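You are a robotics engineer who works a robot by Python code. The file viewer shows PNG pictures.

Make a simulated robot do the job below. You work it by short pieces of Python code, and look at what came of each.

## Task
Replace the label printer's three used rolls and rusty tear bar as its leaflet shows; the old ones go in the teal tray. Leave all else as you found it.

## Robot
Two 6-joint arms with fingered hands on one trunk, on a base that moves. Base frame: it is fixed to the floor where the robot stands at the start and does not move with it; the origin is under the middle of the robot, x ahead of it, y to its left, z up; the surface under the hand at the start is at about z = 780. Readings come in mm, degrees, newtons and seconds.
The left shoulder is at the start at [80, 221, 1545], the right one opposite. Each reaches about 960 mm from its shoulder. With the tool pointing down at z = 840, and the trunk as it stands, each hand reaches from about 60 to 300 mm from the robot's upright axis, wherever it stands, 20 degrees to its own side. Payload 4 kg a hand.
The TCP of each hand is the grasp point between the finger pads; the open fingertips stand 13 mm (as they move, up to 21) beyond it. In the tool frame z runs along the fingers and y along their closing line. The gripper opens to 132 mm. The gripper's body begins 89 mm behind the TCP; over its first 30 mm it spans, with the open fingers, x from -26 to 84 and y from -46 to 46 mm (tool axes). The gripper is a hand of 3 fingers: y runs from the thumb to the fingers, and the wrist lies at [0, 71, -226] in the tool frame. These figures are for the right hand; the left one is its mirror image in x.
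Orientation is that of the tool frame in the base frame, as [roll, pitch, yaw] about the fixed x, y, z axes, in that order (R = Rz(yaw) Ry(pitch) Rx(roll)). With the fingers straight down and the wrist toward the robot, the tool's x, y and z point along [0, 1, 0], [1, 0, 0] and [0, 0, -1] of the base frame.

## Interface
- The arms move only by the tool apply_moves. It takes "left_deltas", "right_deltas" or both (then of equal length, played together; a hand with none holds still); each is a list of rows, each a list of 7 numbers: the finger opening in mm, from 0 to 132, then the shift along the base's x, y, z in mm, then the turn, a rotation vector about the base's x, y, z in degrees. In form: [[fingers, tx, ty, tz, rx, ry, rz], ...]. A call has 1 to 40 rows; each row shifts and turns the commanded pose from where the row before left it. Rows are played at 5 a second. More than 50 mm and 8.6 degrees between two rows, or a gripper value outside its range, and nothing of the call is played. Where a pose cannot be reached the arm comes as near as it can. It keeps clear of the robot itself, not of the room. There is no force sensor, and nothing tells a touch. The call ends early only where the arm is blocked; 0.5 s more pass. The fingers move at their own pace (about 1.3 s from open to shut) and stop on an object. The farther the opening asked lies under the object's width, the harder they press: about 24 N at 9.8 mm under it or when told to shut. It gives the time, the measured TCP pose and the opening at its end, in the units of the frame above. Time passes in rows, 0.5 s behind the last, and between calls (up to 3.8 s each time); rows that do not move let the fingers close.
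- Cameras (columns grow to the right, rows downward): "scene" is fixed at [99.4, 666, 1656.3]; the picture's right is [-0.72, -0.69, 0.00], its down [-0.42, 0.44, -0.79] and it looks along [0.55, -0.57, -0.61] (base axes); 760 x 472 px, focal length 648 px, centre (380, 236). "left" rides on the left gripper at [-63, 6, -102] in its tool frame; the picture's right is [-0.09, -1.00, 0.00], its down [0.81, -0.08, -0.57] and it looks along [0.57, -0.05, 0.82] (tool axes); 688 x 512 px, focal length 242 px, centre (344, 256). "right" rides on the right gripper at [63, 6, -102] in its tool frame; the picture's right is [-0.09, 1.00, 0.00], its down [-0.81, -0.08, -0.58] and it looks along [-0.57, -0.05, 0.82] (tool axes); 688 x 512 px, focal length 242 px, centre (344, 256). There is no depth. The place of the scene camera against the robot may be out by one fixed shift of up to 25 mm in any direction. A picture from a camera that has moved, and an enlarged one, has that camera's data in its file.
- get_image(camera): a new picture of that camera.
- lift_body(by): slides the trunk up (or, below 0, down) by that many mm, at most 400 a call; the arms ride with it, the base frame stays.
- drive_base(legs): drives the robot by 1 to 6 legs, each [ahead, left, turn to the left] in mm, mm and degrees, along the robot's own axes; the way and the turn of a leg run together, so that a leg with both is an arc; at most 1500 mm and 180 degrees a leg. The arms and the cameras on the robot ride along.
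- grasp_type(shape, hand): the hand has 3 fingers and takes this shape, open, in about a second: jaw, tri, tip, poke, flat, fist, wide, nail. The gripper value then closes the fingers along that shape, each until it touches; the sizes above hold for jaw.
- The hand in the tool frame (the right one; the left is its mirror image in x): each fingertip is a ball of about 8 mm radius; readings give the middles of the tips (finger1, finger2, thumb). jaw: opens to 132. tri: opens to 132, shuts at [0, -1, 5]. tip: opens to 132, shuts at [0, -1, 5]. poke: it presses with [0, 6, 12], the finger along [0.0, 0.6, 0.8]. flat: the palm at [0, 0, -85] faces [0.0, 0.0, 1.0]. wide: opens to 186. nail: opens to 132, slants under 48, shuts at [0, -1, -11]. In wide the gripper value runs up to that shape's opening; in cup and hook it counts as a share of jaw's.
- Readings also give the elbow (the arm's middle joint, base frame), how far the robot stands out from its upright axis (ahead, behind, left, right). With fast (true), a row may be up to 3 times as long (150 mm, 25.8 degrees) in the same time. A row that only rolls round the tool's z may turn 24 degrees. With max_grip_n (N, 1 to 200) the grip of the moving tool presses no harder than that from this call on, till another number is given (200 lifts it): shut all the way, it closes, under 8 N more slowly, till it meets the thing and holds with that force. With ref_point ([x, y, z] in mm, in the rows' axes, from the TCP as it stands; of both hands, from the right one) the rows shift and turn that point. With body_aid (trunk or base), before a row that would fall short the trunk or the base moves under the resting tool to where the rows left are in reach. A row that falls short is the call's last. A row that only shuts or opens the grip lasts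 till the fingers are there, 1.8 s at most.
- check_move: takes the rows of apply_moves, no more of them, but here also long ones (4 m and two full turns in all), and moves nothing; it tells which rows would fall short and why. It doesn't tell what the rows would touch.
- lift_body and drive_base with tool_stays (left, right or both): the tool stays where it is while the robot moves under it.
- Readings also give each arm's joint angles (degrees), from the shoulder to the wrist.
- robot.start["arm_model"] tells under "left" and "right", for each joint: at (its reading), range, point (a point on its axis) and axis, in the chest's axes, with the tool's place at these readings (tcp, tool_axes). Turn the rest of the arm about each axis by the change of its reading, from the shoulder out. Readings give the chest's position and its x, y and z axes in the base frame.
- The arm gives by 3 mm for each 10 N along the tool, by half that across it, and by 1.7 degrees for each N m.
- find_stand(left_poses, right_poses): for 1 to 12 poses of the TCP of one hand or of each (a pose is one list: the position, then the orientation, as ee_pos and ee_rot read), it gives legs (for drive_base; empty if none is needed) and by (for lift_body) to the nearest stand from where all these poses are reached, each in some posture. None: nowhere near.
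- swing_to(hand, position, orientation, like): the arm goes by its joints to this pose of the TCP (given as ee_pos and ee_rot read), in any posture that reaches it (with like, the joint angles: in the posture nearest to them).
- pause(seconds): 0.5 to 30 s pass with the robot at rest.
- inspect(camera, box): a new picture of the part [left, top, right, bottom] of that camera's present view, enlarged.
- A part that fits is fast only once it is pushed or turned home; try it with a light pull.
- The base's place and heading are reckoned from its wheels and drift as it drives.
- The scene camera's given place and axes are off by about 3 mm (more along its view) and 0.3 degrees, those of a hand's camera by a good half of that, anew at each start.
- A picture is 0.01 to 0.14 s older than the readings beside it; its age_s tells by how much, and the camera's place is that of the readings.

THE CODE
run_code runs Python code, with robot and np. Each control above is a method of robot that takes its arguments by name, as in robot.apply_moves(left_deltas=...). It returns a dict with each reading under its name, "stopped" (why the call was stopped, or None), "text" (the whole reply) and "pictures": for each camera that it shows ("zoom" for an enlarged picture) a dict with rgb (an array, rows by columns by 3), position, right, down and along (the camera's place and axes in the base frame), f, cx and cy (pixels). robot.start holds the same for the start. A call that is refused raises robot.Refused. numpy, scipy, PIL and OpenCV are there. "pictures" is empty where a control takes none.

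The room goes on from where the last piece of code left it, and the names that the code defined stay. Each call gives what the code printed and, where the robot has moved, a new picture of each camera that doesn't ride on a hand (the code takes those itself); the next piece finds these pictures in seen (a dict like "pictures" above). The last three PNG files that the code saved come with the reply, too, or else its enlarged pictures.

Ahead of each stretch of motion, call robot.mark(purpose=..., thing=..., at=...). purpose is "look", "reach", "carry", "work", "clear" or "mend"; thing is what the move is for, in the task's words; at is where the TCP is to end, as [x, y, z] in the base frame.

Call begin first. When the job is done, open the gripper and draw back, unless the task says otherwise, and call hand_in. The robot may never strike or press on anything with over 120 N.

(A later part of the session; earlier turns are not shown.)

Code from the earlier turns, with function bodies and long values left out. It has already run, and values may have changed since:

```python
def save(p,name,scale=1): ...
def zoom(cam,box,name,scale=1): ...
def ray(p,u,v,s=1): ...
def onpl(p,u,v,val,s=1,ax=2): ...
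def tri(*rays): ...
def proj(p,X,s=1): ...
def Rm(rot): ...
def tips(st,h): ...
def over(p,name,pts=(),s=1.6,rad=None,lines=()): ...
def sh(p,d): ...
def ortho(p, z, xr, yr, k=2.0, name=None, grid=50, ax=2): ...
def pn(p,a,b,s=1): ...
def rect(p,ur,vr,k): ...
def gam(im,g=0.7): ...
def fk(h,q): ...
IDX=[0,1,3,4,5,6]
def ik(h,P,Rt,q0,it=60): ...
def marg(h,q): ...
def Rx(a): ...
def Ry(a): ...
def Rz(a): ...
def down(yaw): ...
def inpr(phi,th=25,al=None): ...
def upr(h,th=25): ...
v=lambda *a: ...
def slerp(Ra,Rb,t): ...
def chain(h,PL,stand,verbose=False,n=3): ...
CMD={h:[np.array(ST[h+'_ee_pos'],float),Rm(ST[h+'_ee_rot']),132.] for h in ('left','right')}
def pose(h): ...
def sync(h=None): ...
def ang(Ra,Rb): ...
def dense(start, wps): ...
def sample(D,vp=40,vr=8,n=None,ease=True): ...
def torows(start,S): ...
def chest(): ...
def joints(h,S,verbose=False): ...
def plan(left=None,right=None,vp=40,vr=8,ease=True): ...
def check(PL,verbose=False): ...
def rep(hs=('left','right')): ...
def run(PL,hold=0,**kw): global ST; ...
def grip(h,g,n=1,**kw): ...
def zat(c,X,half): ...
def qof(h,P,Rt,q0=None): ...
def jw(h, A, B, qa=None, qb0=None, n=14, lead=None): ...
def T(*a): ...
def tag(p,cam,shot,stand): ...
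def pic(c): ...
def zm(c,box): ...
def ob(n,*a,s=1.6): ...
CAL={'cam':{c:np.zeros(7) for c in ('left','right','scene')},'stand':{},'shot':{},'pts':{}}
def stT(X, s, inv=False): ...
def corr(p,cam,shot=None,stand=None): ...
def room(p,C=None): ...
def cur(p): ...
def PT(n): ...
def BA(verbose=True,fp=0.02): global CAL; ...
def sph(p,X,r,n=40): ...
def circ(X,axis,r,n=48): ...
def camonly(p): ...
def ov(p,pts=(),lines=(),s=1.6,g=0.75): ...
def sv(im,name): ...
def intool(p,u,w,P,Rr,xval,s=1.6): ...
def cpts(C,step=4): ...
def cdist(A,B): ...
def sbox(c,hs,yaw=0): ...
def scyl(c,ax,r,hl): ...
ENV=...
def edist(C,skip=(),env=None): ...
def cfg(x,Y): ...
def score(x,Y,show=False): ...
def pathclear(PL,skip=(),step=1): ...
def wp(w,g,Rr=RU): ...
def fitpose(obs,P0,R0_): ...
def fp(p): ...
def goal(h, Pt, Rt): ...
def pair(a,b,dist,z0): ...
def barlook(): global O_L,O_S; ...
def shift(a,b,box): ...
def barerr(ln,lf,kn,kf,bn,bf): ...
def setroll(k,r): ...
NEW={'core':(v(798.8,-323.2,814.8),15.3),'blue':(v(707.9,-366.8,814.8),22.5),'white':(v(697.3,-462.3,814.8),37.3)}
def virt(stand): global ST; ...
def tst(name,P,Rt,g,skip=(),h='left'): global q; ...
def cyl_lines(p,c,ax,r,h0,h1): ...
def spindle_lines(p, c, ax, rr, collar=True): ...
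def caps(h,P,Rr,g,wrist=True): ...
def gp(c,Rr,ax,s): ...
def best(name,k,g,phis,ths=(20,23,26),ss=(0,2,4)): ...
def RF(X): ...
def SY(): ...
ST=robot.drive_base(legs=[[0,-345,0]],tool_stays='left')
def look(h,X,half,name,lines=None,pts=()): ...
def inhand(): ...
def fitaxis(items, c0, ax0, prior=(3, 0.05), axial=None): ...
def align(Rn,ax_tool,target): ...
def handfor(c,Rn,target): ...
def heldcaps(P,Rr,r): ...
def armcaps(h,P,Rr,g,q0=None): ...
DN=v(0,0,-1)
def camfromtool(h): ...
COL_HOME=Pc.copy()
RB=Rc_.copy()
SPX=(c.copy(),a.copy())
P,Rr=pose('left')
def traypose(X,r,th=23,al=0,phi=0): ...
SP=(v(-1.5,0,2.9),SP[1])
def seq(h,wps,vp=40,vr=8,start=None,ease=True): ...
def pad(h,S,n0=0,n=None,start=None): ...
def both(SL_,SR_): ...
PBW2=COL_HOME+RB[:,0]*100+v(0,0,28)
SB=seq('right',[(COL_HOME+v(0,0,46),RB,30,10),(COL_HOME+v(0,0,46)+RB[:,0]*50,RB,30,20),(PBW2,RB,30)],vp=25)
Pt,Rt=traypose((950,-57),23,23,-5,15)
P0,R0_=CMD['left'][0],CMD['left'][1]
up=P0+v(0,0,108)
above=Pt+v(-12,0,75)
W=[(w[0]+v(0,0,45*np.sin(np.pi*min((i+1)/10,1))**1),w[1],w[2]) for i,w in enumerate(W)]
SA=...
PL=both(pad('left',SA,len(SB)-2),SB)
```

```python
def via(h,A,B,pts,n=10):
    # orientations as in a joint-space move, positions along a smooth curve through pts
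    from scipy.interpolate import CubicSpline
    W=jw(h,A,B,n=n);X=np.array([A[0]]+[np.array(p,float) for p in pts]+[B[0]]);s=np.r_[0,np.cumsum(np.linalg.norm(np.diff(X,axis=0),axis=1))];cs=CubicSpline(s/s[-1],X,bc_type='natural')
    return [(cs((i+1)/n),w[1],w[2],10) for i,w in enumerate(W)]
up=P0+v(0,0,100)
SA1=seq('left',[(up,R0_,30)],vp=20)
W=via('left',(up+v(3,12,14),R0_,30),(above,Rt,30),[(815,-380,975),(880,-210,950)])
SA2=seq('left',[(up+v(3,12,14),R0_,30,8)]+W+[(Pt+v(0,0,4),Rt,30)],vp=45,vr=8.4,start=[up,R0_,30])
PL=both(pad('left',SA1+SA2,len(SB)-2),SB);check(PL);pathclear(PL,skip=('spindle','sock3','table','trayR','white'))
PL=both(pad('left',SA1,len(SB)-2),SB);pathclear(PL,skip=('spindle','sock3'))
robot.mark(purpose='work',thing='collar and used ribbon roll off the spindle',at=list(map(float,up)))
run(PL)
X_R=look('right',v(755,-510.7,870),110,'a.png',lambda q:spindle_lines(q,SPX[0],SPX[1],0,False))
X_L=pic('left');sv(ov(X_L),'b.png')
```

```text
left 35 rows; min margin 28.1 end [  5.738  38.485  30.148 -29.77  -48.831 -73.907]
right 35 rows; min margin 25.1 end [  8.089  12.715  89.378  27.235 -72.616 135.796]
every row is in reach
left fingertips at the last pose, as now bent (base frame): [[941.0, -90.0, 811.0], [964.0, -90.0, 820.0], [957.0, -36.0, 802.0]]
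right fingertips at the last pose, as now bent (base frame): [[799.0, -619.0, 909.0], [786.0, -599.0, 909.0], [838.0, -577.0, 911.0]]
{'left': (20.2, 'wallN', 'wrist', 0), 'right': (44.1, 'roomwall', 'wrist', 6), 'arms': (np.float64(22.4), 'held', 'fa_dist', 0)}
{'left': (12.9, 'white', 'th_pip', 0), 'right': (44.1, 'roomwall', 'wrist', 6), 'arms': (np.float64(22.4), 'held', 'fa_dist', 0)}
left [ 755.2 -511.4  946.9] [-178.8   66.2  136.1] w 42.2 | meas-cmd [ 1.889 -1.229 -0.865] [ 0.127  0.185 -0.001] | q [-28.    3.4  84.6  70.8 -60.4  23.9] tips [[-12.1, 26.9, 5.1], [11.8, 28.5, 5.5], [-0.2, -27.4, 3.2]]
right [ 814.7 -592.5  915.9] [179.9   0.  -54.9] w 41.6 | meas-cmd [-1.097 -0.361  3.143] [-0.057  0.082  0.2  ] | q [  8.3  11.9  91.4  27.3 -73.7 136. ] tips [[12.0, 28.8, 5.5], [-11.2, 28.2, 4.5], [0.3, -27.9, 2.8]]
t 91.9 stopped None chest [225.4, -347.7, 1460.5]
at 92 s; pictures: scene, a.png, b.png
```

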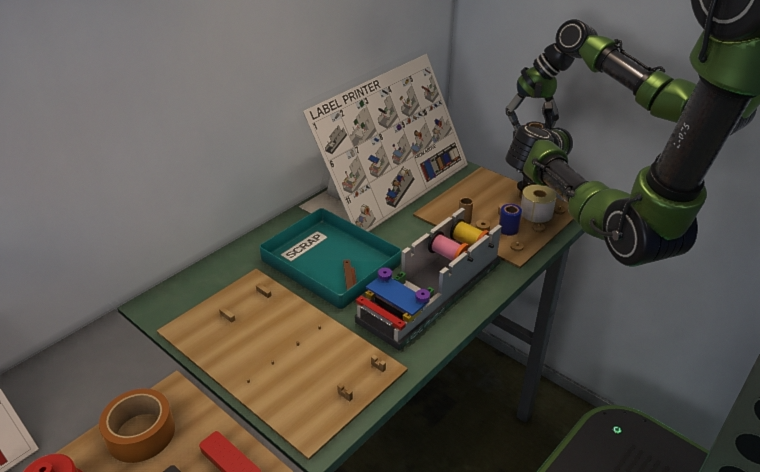

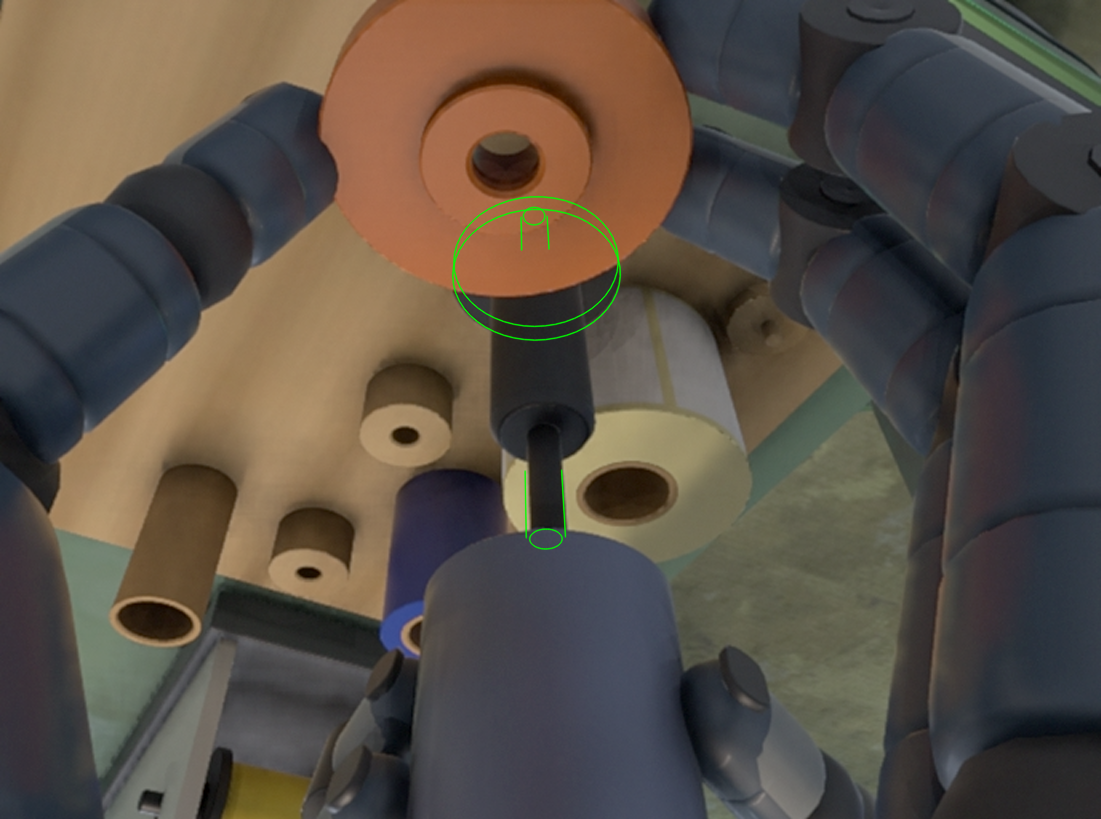

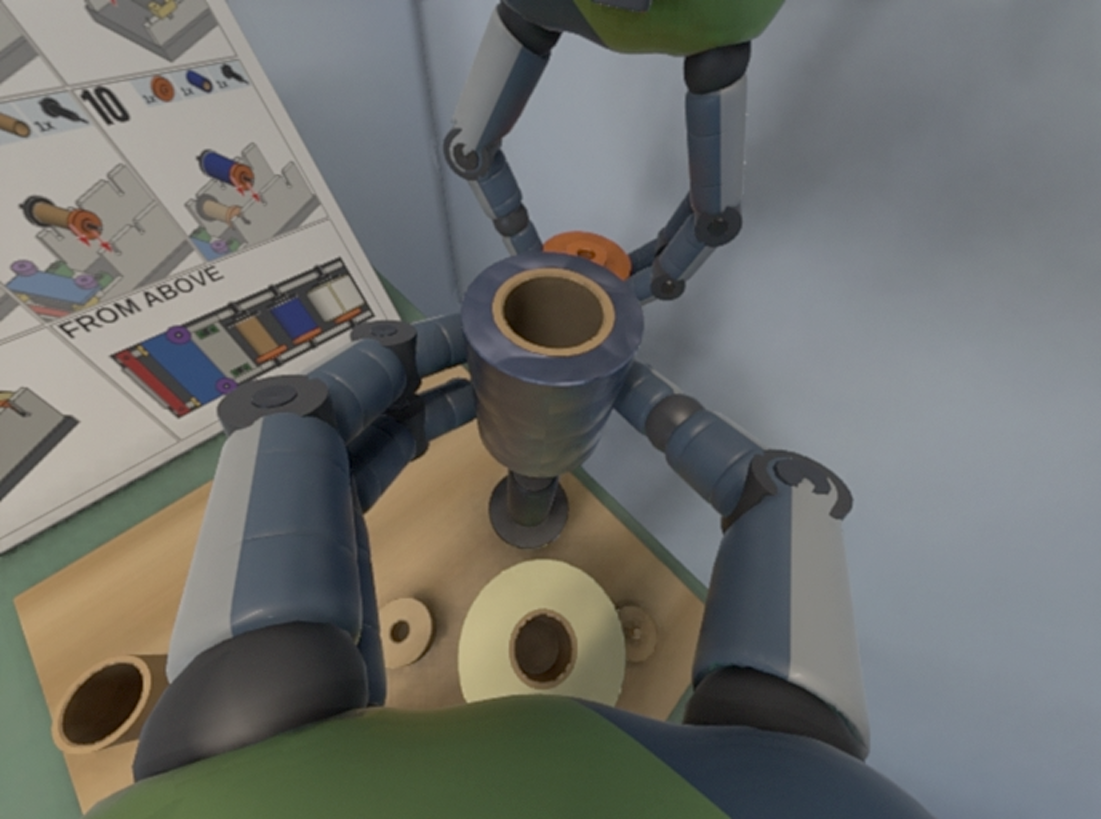

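```python
p=zm('scene',[300,50,480,163]);sv(ov(p),'a.png')
p=zm('scene',[305,118,485,231]);sv(ov(p),'b.png')
p=zm('left',[0,0,330,330*512/688*1.4]);sv(ov(p),'c.png')
```

```text
at 92 s; pictures: a.png, b.png, c.png
```

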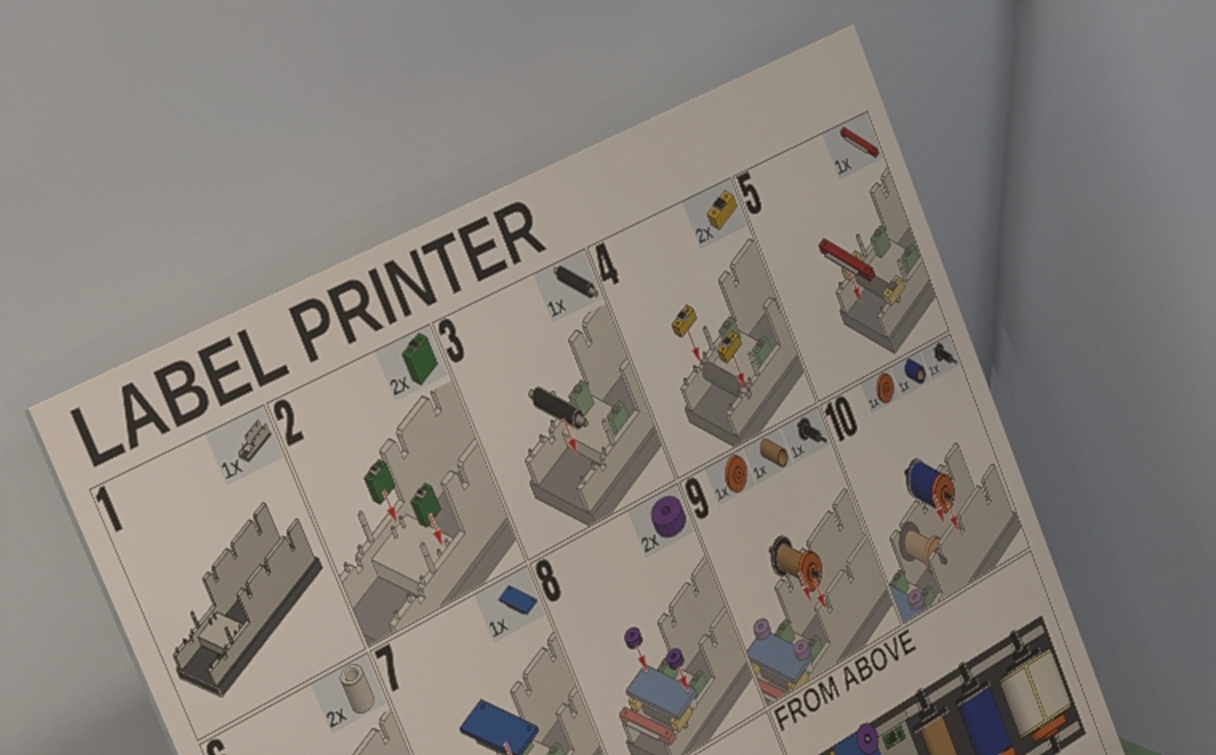

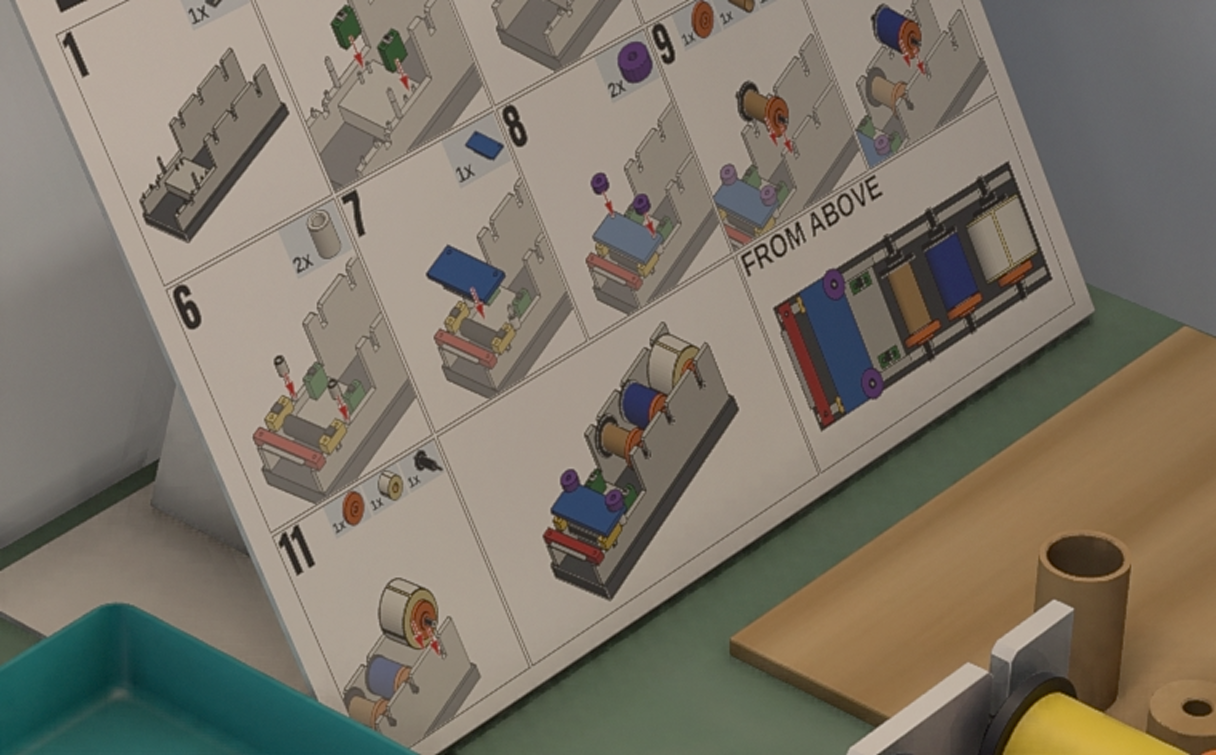

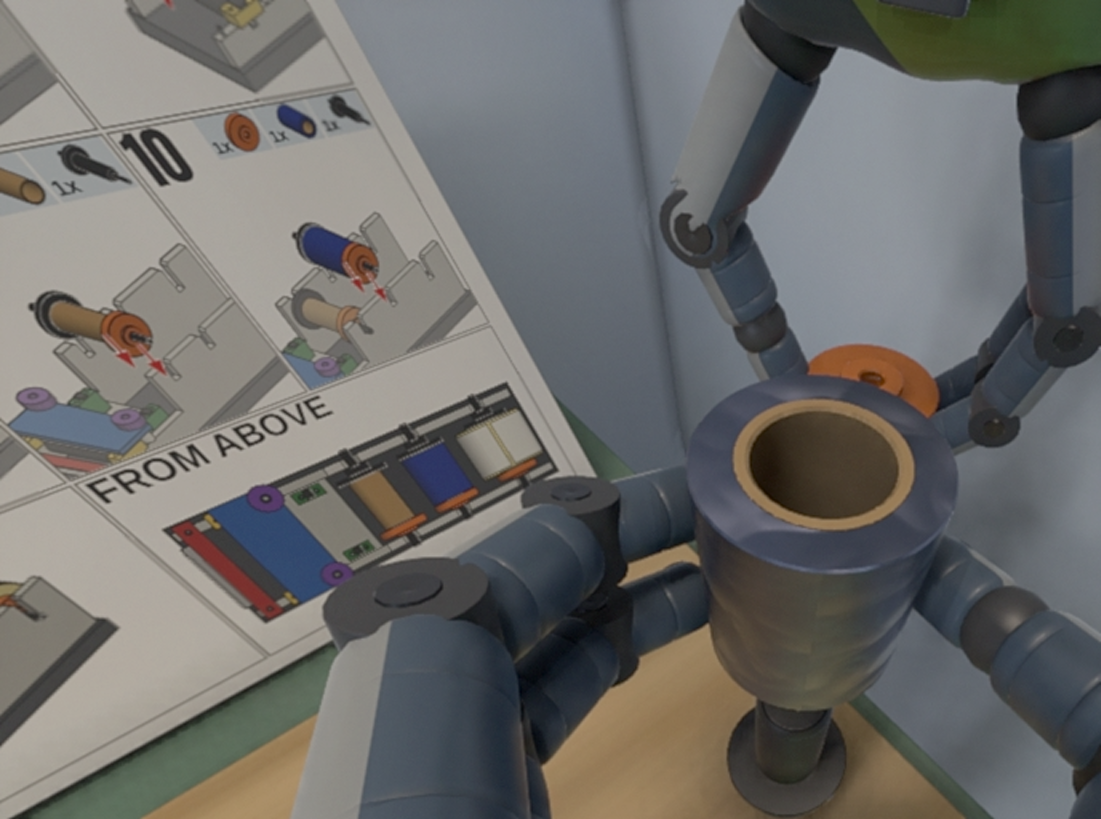

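```python
PL={'left':SA2};check(PL)
robot.mark(purpose='carry',thing='used ribbon roll to the teal tray',at=list(map(float,Pt)))
run(PL)
c,a=inhand();print(c,a)
p=look('scene',v(930,-50,820),60,'a.png',lambda q:[circ(c+a*27.5,a,23),circ(c-a*27.5,a,23)])
sv(ov(pic('left')),'b.png')
X_R=look('right',v(755,-510.7,880),70,'c.png',lambda q:spindle_lines(q,SPX[0],SPX[1],0,False))
```

```text
left 23 rows; min margin 28.5 end [  5.763  38.33   30.468 -29.69  -48.949 -74.029]
every row is in reach
left fingertips at the last pose, as now bent (base frame): [[941.0, -90.0, 811.0], [964.0, -90.0, 820.0], [957.0, -36.0, 802.0]]
left [954.8 -60.6 812.9] [163.8 -21.9   1. ] w 41.2 | meas-cmd [ 1.235  1.433 -0.245] [ 0.022  0.274 -0.258] | q [  5.8  36.1  35.2 -28.8 -51.  -75.7] tips [[-12.2, 27.8, 4.0], [11.5, 26.4, 3.9], [0.4, -28.4, 4.0]]
t 97.8 stopped None chest [227.9, -347.8, 1458.9]
[954.461 -61.415 809.757] [ 0.995 -0.094 -0.013]
at 98 s; pictures: scene, a.png, b.png, c.png
```

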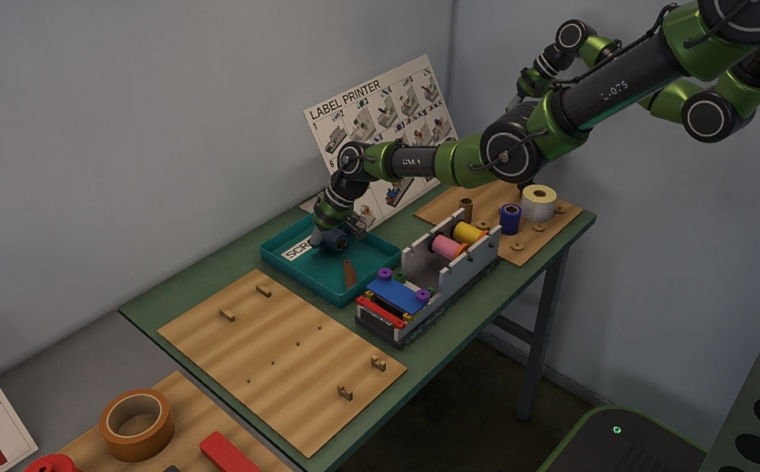

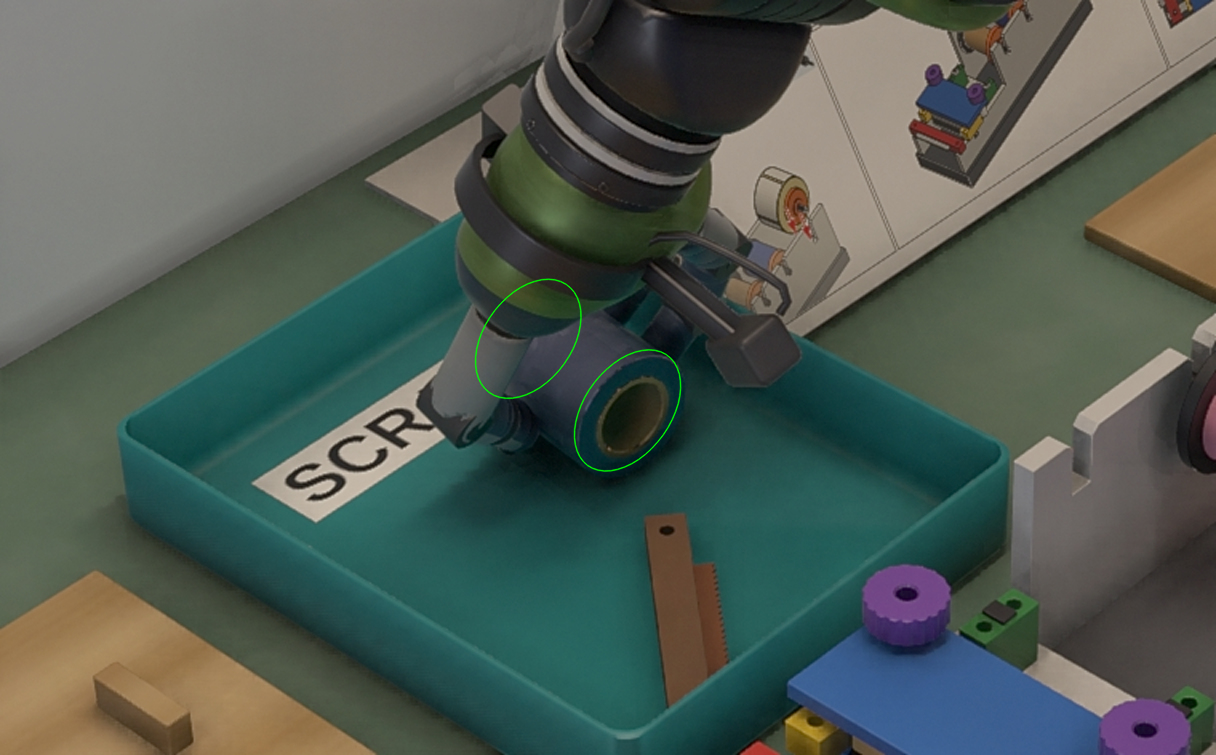

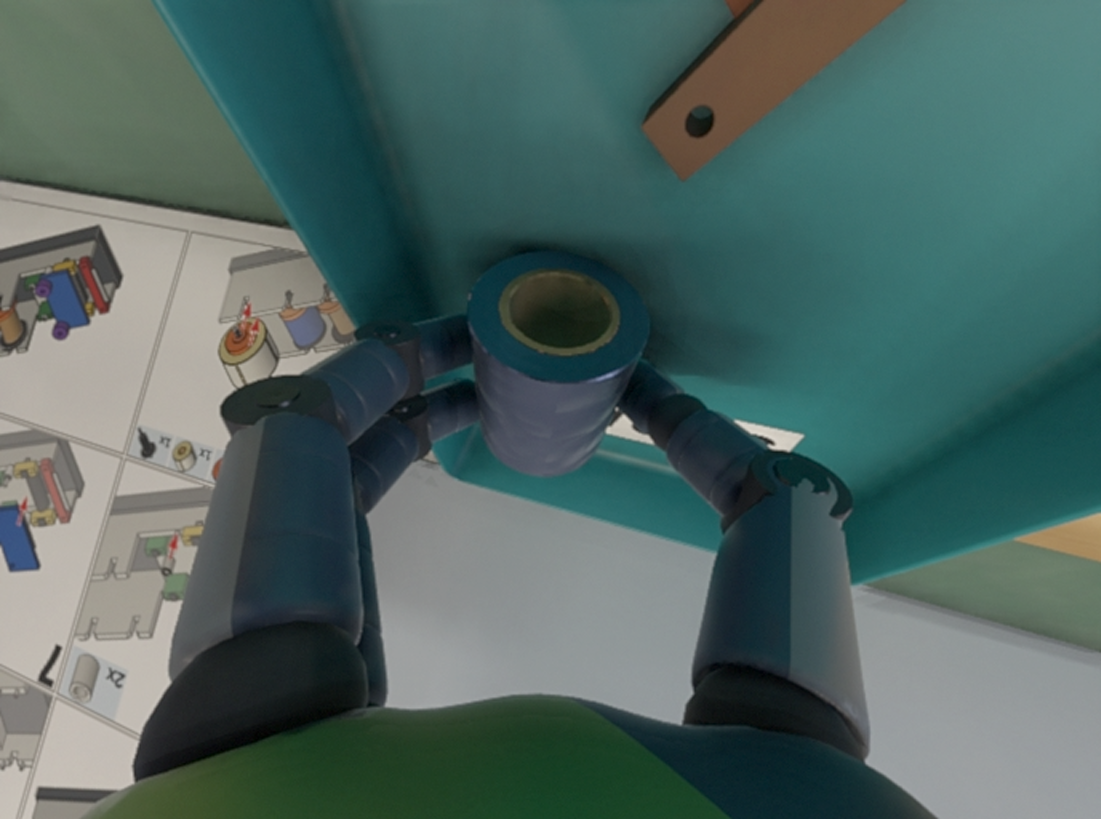

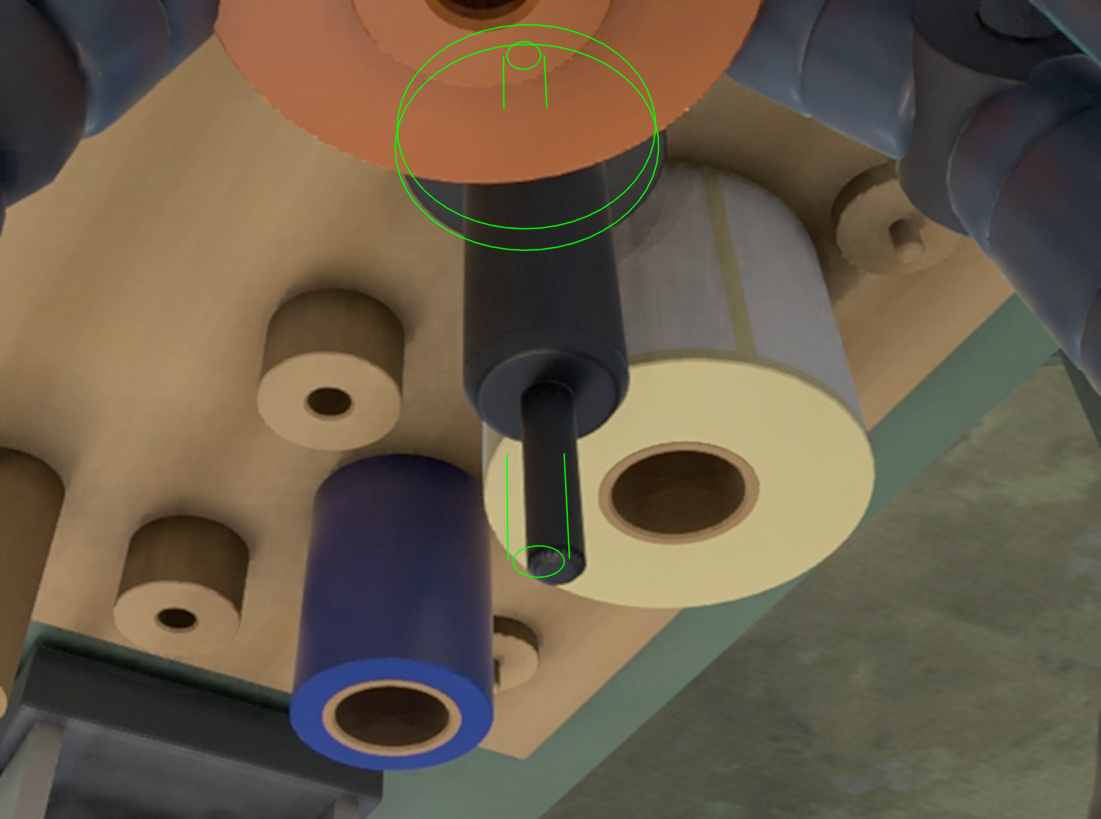

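```python
HELD=[None]
print(NEW)
cc=RF(v(799.8,-324.9,815.5))
out=[]
for th in (23,30,36,42,45):
  for h in range(-90,91,15):
    for s in (0,-6):
        Rt_=upr(h,th);Pg=gp(cc,Rt_,DN,s)
        try:
            q0=qof('left',Pg+v(0,0,100),upr(-20,45),np.array([-20,8,0,61,40,-56,0.]))
            Cs,q,m=armcaps('left',Pg,Rt_,42,q0)
        except Exception as e: continue
        e=edist(Cs,('core',))[0]
        out.append((th,h,s,round(m,1),e,q[IDX].round(0)))
for o in out:
    if o[4][0]>1 and o[3]>0: print(o)
```

```text
{'core': (array([ 799.821, -324.873,  815.   ]), 15.3), 'blue': (array([ 707.915, -367.182,  815.   ]), 22.5), 'white': (array([ 697.795, -464.374,  815.   ]), 37.3)}
(30, 0, -6, np.float64(62.7), (5.2, 'blue', 'th_prox'), array([-24.,  -3.,  74.,  76., -19.,  27.]))
(30, 15, -6, np.float64(16.6), (2.7, 'blue', 'ball'), array([-33.,  -1.,  72., -44.,  -5., 155.]))
(36, 0, 0, np.float64(63.6), (7.8, 'blue', 'th_prox'), array([-23.,  -2.,  76.,  60., -24.,  46.]))
(36, 0, -6, np.float64(63.2), (12.6, 'blue', 'th_prox'), array([-23.,  -3.,  77.,  58., -24.,  48.]))
(36, 15, 0, np.float64(56.4), (8.9, 'blue', 'ball'), array([-31.,  -0.,  74.,  -0., -10., 116.]))
(36, 15, -6, np.float64(56.4), (14.9, 'blue', 'ball'), array([-31.,  -1.,  75.,  -0., -11., 116.]))
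(42, -15, 0, np.float64(66.2), (5.9, 'wallF', 'fa_prox'), array([-14.,   0.,  76.,  60., -48.,  40.]))
(42, -15, -6, np.float64(65.9), (5.9, 'wallF', 'fa_prox'), array([-14.,  -0.,  78.,  60., -49.,  41.]))
(42, 0, 0, np.float64(64.7), (10.6, 'rboard', 'fa_dist'), array([-22.,  -1.,  78.,  50., -30.,  60.]))
(42, 0, -6, np.float64(64.3), (13.6, 'wallF', 'fa_pip'), array([-22.,  -2.,  80.,  48., -31.,  62.]))
(42, 15, 0, np.float64(64.8), (10.6, 'rboard', 'fa_dist'), array([-30.,   0.,  77.,  11., -18., 107.]))
(42, 15, -6, np.float64(64.1), (16.6, 'rboard', 'fa_dist'), array([-30.,  -0.,  78.,  11., -19., 108.]))
(42, 30, 0, np.float64(5.1), (4.9, 'sock1', 'fa_dip'), array([-36.,   4.,  72., -40., -23., 167.]))
(42, 30, -6, np.float64(6.9), (9.1, 'sock1', 'fa_dip'), array([-36.,   4.,  73., -39., -24., 165.]))
(45, -15, 0, np.float64(64.4), (6.5, 'wallF', 'fa_prox'), array([-14.,   1.,  77.,  57., -51.,  45.]))
(45, -15, -6, np.float64(63.8), (6.5, 'wallF', 'fa_prox'), array([-14.,   1.,  78.,  56., -51.,  46.]))
(45, 0, 0, np.float64(65.4), (11.0, 'rboard', 'fa_dist'), array([-21.,  -1.,  79.,  47., -34.,  65.]))
(45, 0, -6, np.float64(65.1), (13.6, 'wallF', 'fa_pip'), array([-21.,  -1.,  80.,  45., -34.,  66.]))
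(45, 15, 0, np.float64(66.2), (11.0, 'rboard', 'fa_dist'), array([-29.,   1.,  78.,  15., -22., 106.]))
(45, 15, -6, np.float64(65.5), (17.0, 'rboard', 'fa_dist'), array([-29.,   0.,  79.,  14., -23., 106.]))
(45, 30, 0, np.float64(12.5), (5.6, 'sock1', 'fa_dip'), array([-35.,   4.,  73., -31., -24., 159.]))
(45, 30, -6, np.float64(13.8), (10.0, 'sock1', 'fa_dip'), array([-35.,   4.,  75., -30., -25., 158.]))
at 98 s; pictures: none, as the robot has not moved
```

```python
P1,R1=CMD['left'][0]+v(0,0,-4.3),CMD['left'][1]
RC=upr(0,42);PgC=gp(cc,RC,DN,-3);pre=PgC-RC[:,2]*22+v(0,0,22)
out1=P1-R1[:,2]*62+v(0,0,12)
W=via('left',(out1,R1,54),(pre,RC,46),[(880,-150,925),(815,-275,915)],n=10)
S=seq('left',[(out1,R1,54,10)]+W,vp=45,vr=8.4,start=[P1,R1,54])
PL={'left':S};check(PL);pathclear(PL,skip=('table',));pathclear({'left':S[4:]},skip=('table',))
for s in S: print(s[0].round(0),end=' ')
```

```text
left 26 rows; min margin 41.5 end [-22.987  -5.408  89.33   40.918 -34.501  70.756]
every row is in reach
left fingertips at the last pose, as now bent (base frame): [[792.0, -302.0, 863.0], [776.0, -302.0, 845.0], [784.0, -358.0, 854.0]]
{'left': (8.1, 'wallF', 'fa_pip', 23), 'arms': (np.float64(193.2), 'th_pip', 'th_dip', 25)}
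{'left': (8.1, 'wallF', 'fa_pip', 19), 'arms': (np.float64(193.2), 'th_pip', 'th_dip', 21)}
[947. -57. 829.] [933. -47. 870.] [925. -58. 883.] [918. -71. 890.] [912. -84. 897.] [906. -97. 904.] [ 899. -111.  910.] [ 893. -124.  916.] [ 886. -138.  921.] [ 879. -152.  925.] [ 872. -166.  929.] [ 865. -181.  931.] [ 857. -195.  932.] [ 850. -209.  932.] [ 843. -223.  932.] [ 836. -237.  929.] [ 829. -250.  926.] [ 822. -262.  921.] [ 816. -273.  915.] [ 810. -284.  908.] [ 804. -294.  899.] [ 798. -303.  889.] [ 792. -312.  879.] [ 787. -321.  868.] [ 783. -327.  861.] [ 782. -329.  858.]
at 98 s; pictures: scene
```

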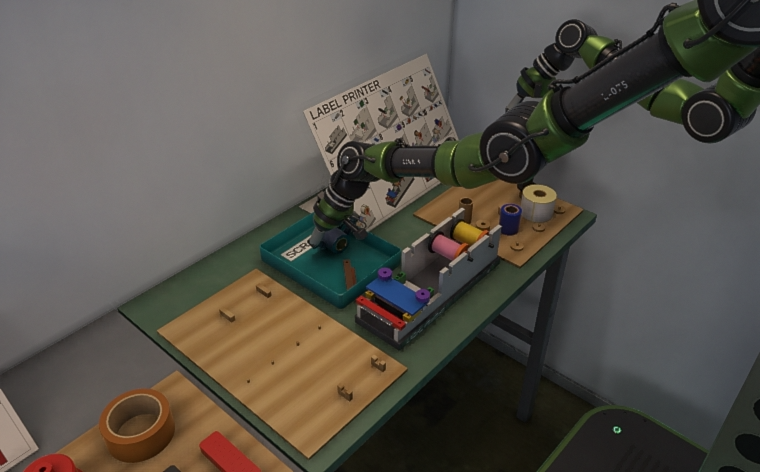

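```python
W=via('left',(out1,R1,54),(pre,RC,46),[(880,-160,928),(805,-305,925)],n=10)
S=seq('left',[(out1,R1,54,10)]+W,vp=45,vr=8.4,start=[P1,R1,54])
pathclear({'left':S[3:]},skip=('table',))
robot.mark(purpose='carry',thing='used ribbon roll to the teal tray',at=list(map(float,P1)))
run({'left':[[P1,R1,30]]})
robot.mark(purpose='clear',thing='used ribbon roll',at=list(map(float,out1)))
run({'left':[[P1,R1,54]]+S[:2]})
ENV['old1']=scyl(v(951,-57,805),v(1,0,0),23,27.5)
robot.mark(purpose='reach',thing='new brown core',at=list(map(float,PgC)))
run({'left':S[2:]})
def roll_lines(q,c,a,r,ri=12.7): return [circ(c-a*27.7,a,r),circ(c-a*27.7,a,ri),circ(c+a*27.7,a,r)]+cyl_lines(q,c,a,r,-27.7,27.7)
Y_L=look('left',cc,110,'a.png',lambda q:roll_lines(q,cc,DN,15.3))
Y_R=look('right',cc,50,'b.png',lambda q:roll_lines(q,cc,DN,15.3))
```

```text
{'left': (13.9, 'wallF', 'fa_pip', 21), 'arms': (np.float64(193.2), 'th_pip', 'th_dip', 22)}
left [954.7 -60.9 812. ] [163.7 -22.    1.1] w 41.3 | meas-cmd [1.135 1.133 3.155] [-0.069  0.172 -0.196] | q [  5.8  36.3  34.5 -28.9 -50.5 -75.4] tips [[-12.2, 27.8, 4.0], [11.5, 26.4, 3.9], [0.4, -28.4, 4.0]]
t 98.3 stopped None chest [227.8, -347.9, 1459.0]
left [932.3 -45.7 868.7] [163.8 -21.9   1. ] w 53.9 | meas-cmd [-0.573  1.217 -0.873] [ 0.06   0.302 -0.289] | q [  7.7  27.1  60.1 -23.6 -64.5 -86. ] tips [[-11.7, 34.9, 4.4], [12.3, 35.2, 5.4], [0.2, -35.4, 4.0]]
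t 100.3 stopped None chest [227.6, -347.8, 1458.9]
left [ 780.5 -328.8  857.3] [179.9  48.2 179.8] w 46.6 | meas-cmd [-1.151  0.566 -0.263] [ 0.066 -0.2   -0.126] | q [-23.2  -5.8  89.6  40.8 -34.1  70.5] tips [[-12.5, 32.0, 6.2], [12.1, 31.6, 5.8], [0.5, -32.6, 3.3]]
t 106.4 stopped None chest [225.0, -348.2, 1460.7]
at 106 s; pictures: scene, a.png, b.png
```

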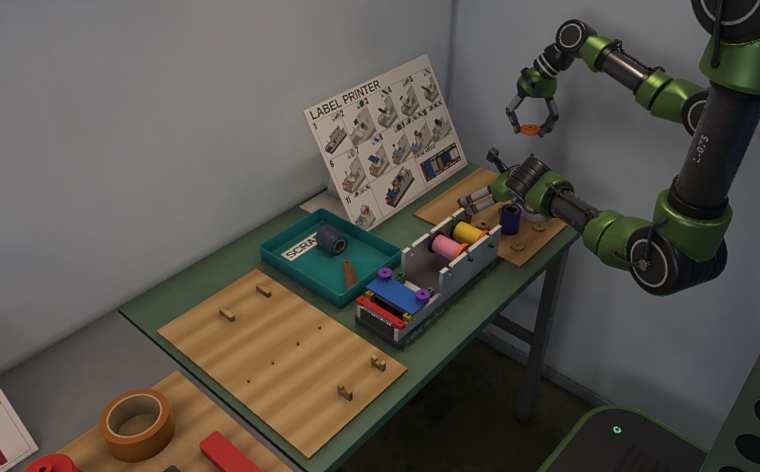

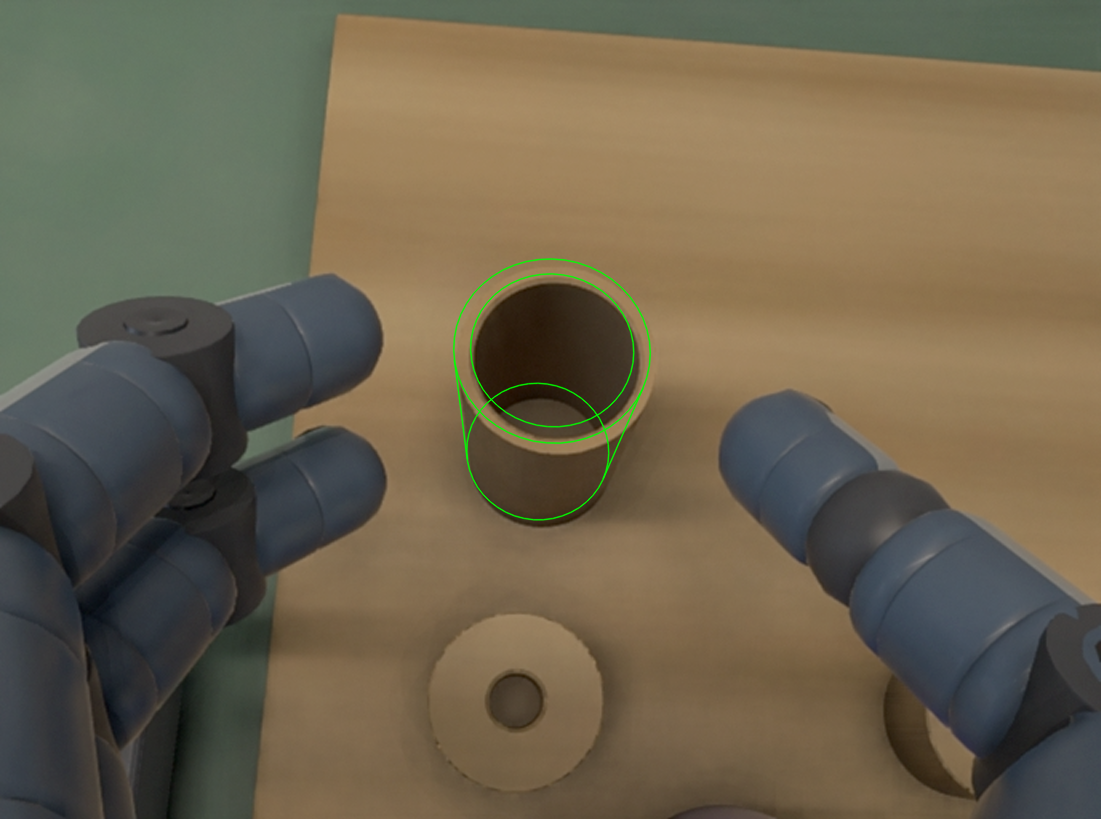

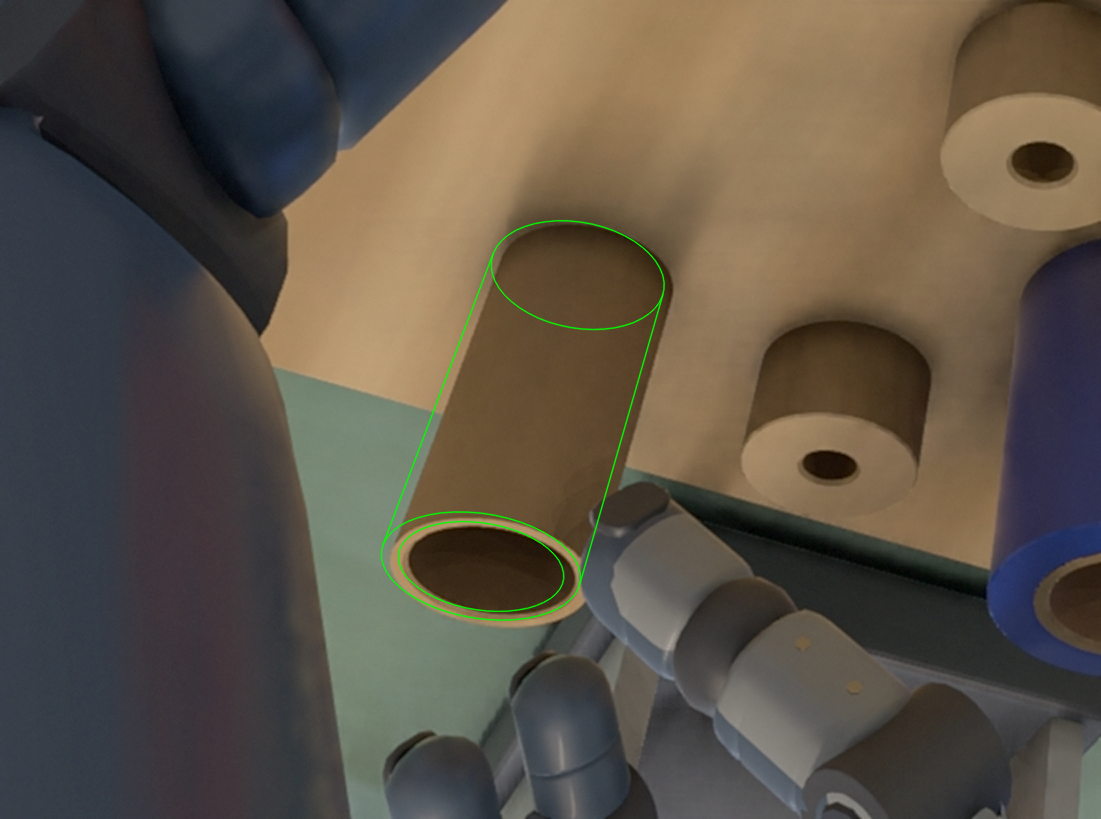

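```python
cc=cc+v(-1.4,-0.5,0);PgC=gp(cc,RC,DN,-3)
Pc,Rc_=goal('left',PgC,RC);print(Pc-PgC)
Pc=PgC+0.6*(Pc-PgC)
PL=plan(left=[(Pc,RC,44)],vp=20);pathclear(PL)
robot.mark(purpose='reach',thing='new brown core',at=list(map(float,PgC)))
run(PL)
Y_L=look('left',cc,110,'a.png',lambda q:roll_lines(q,cc,DN,15.3))
Y_R=look('right',cc,50,'b.png',lambda q:roll_lines(q,cc,DN,15.3))
print(tips(ST,'left')-cc)
```

```text
[ 1.151 -0.566  0.263]
{'left': (7.1, 'core', 'fb_dist', 1), 'arms': (np.float64(193.1), 'th_pip', 'th_dip', 0)}
left [ 797.2 -329.   820.6] [179.5  48.2 179.4] w 44.7 | meas-cmd [-0.091  1.206 -0.4  ] [ 0.333 -0.202 -0.228] | q [-22.3  -2.   79.3  49.  -30.1  60.6] tips [[-12.0, 30.3, 6.1], [12.4, 29.3, 5.4], [0.5, -31.4, 3.8]]
t 107.5 stopped None chest [225.2, -348.2, 1460.7]
[[ 10.664  31.087  10.156]
 [ -6.124  30.257  -7.573]
 [  0.374 -30.526   2.012]]
at 107 s; pictures: scene, a.png, b.png
```

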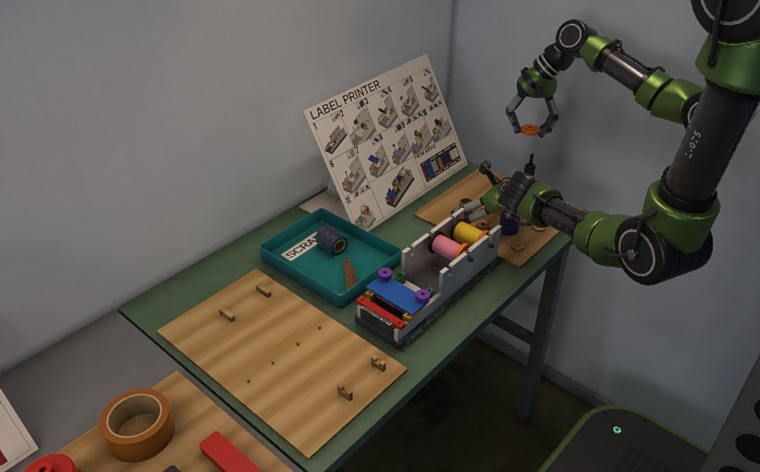

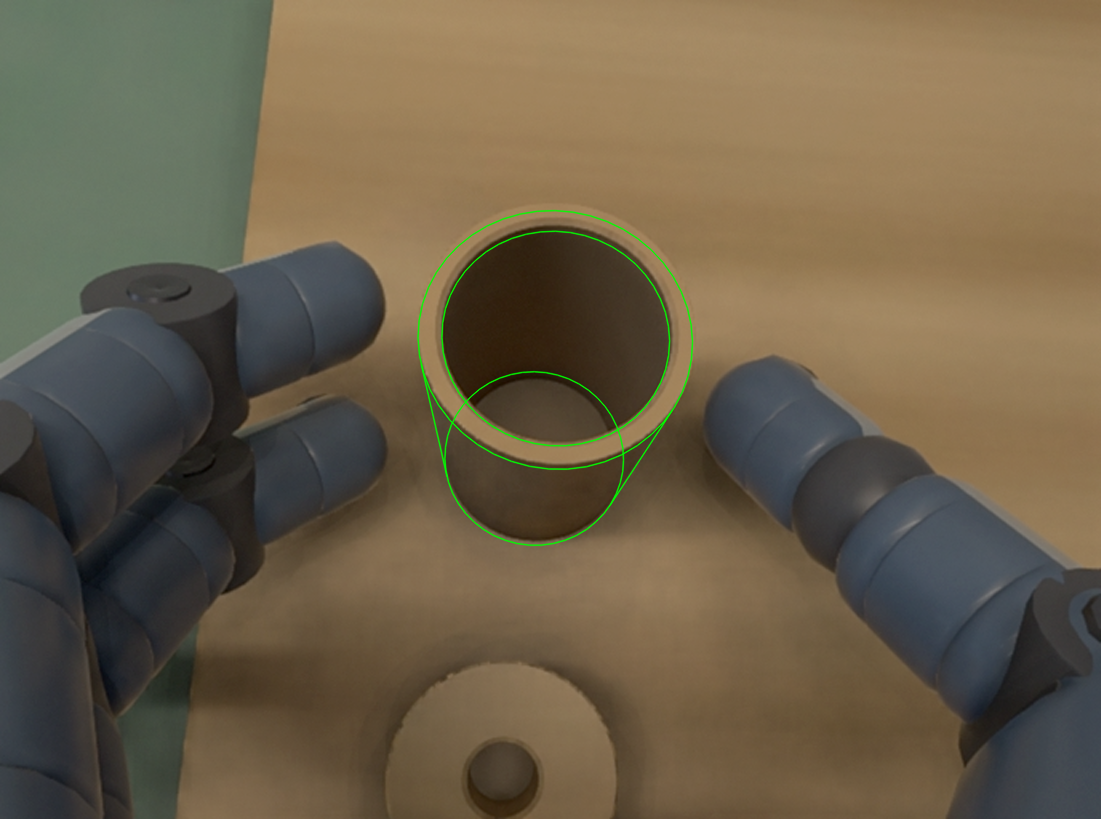

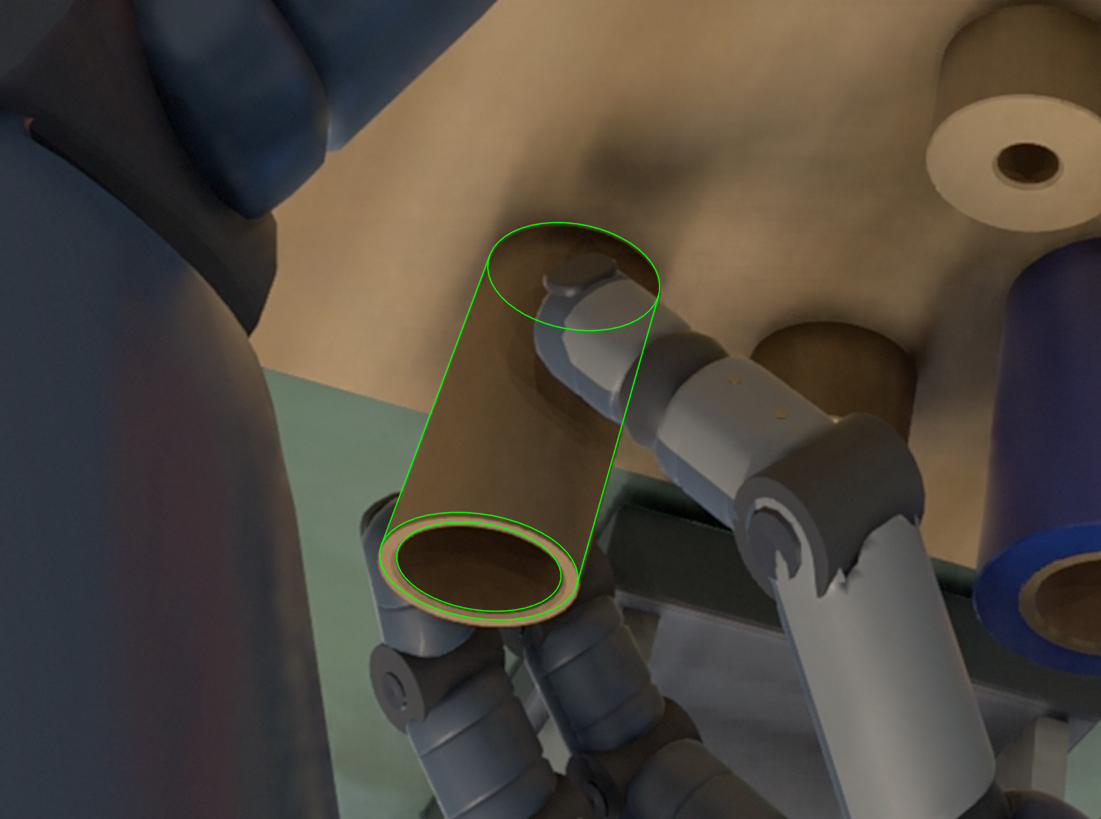

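```python
grip('left',20)
Y_L=look('left',cc,90,'a.png',lambda q:roll_lines(q,cc,DN,15.3))
Y_R=look('right',cc,45,'b.png',lambda q:roll_lines(q,cc,DN,15.3))
print(tips(ST,'left')-cc)
```

```text
left [ 796.7 -329.2  820.6] [179.5  48.1 179.4] w 26.7 | meas-cmd [-0.591  1.006 -0.4  ] [ 0.334 -0.102 -0.228] | q [-22.3  -2.1  79.4  48.9 -30.2  60.8] tips [[-12.2, 20.1, 4.6], [11.8, 20.0, 4.6], [0.5, -19.3, 3.1]]
t 108.8 stopped None chest [225.1, -348.2, 1460.7]
[[  9.15   20.685  11.226]
 [ -6.878  20.753  -6.638]
 [ -0.605 -18.627   2.545]]
at 109 s; pictures: scene, a.png, b.png
```

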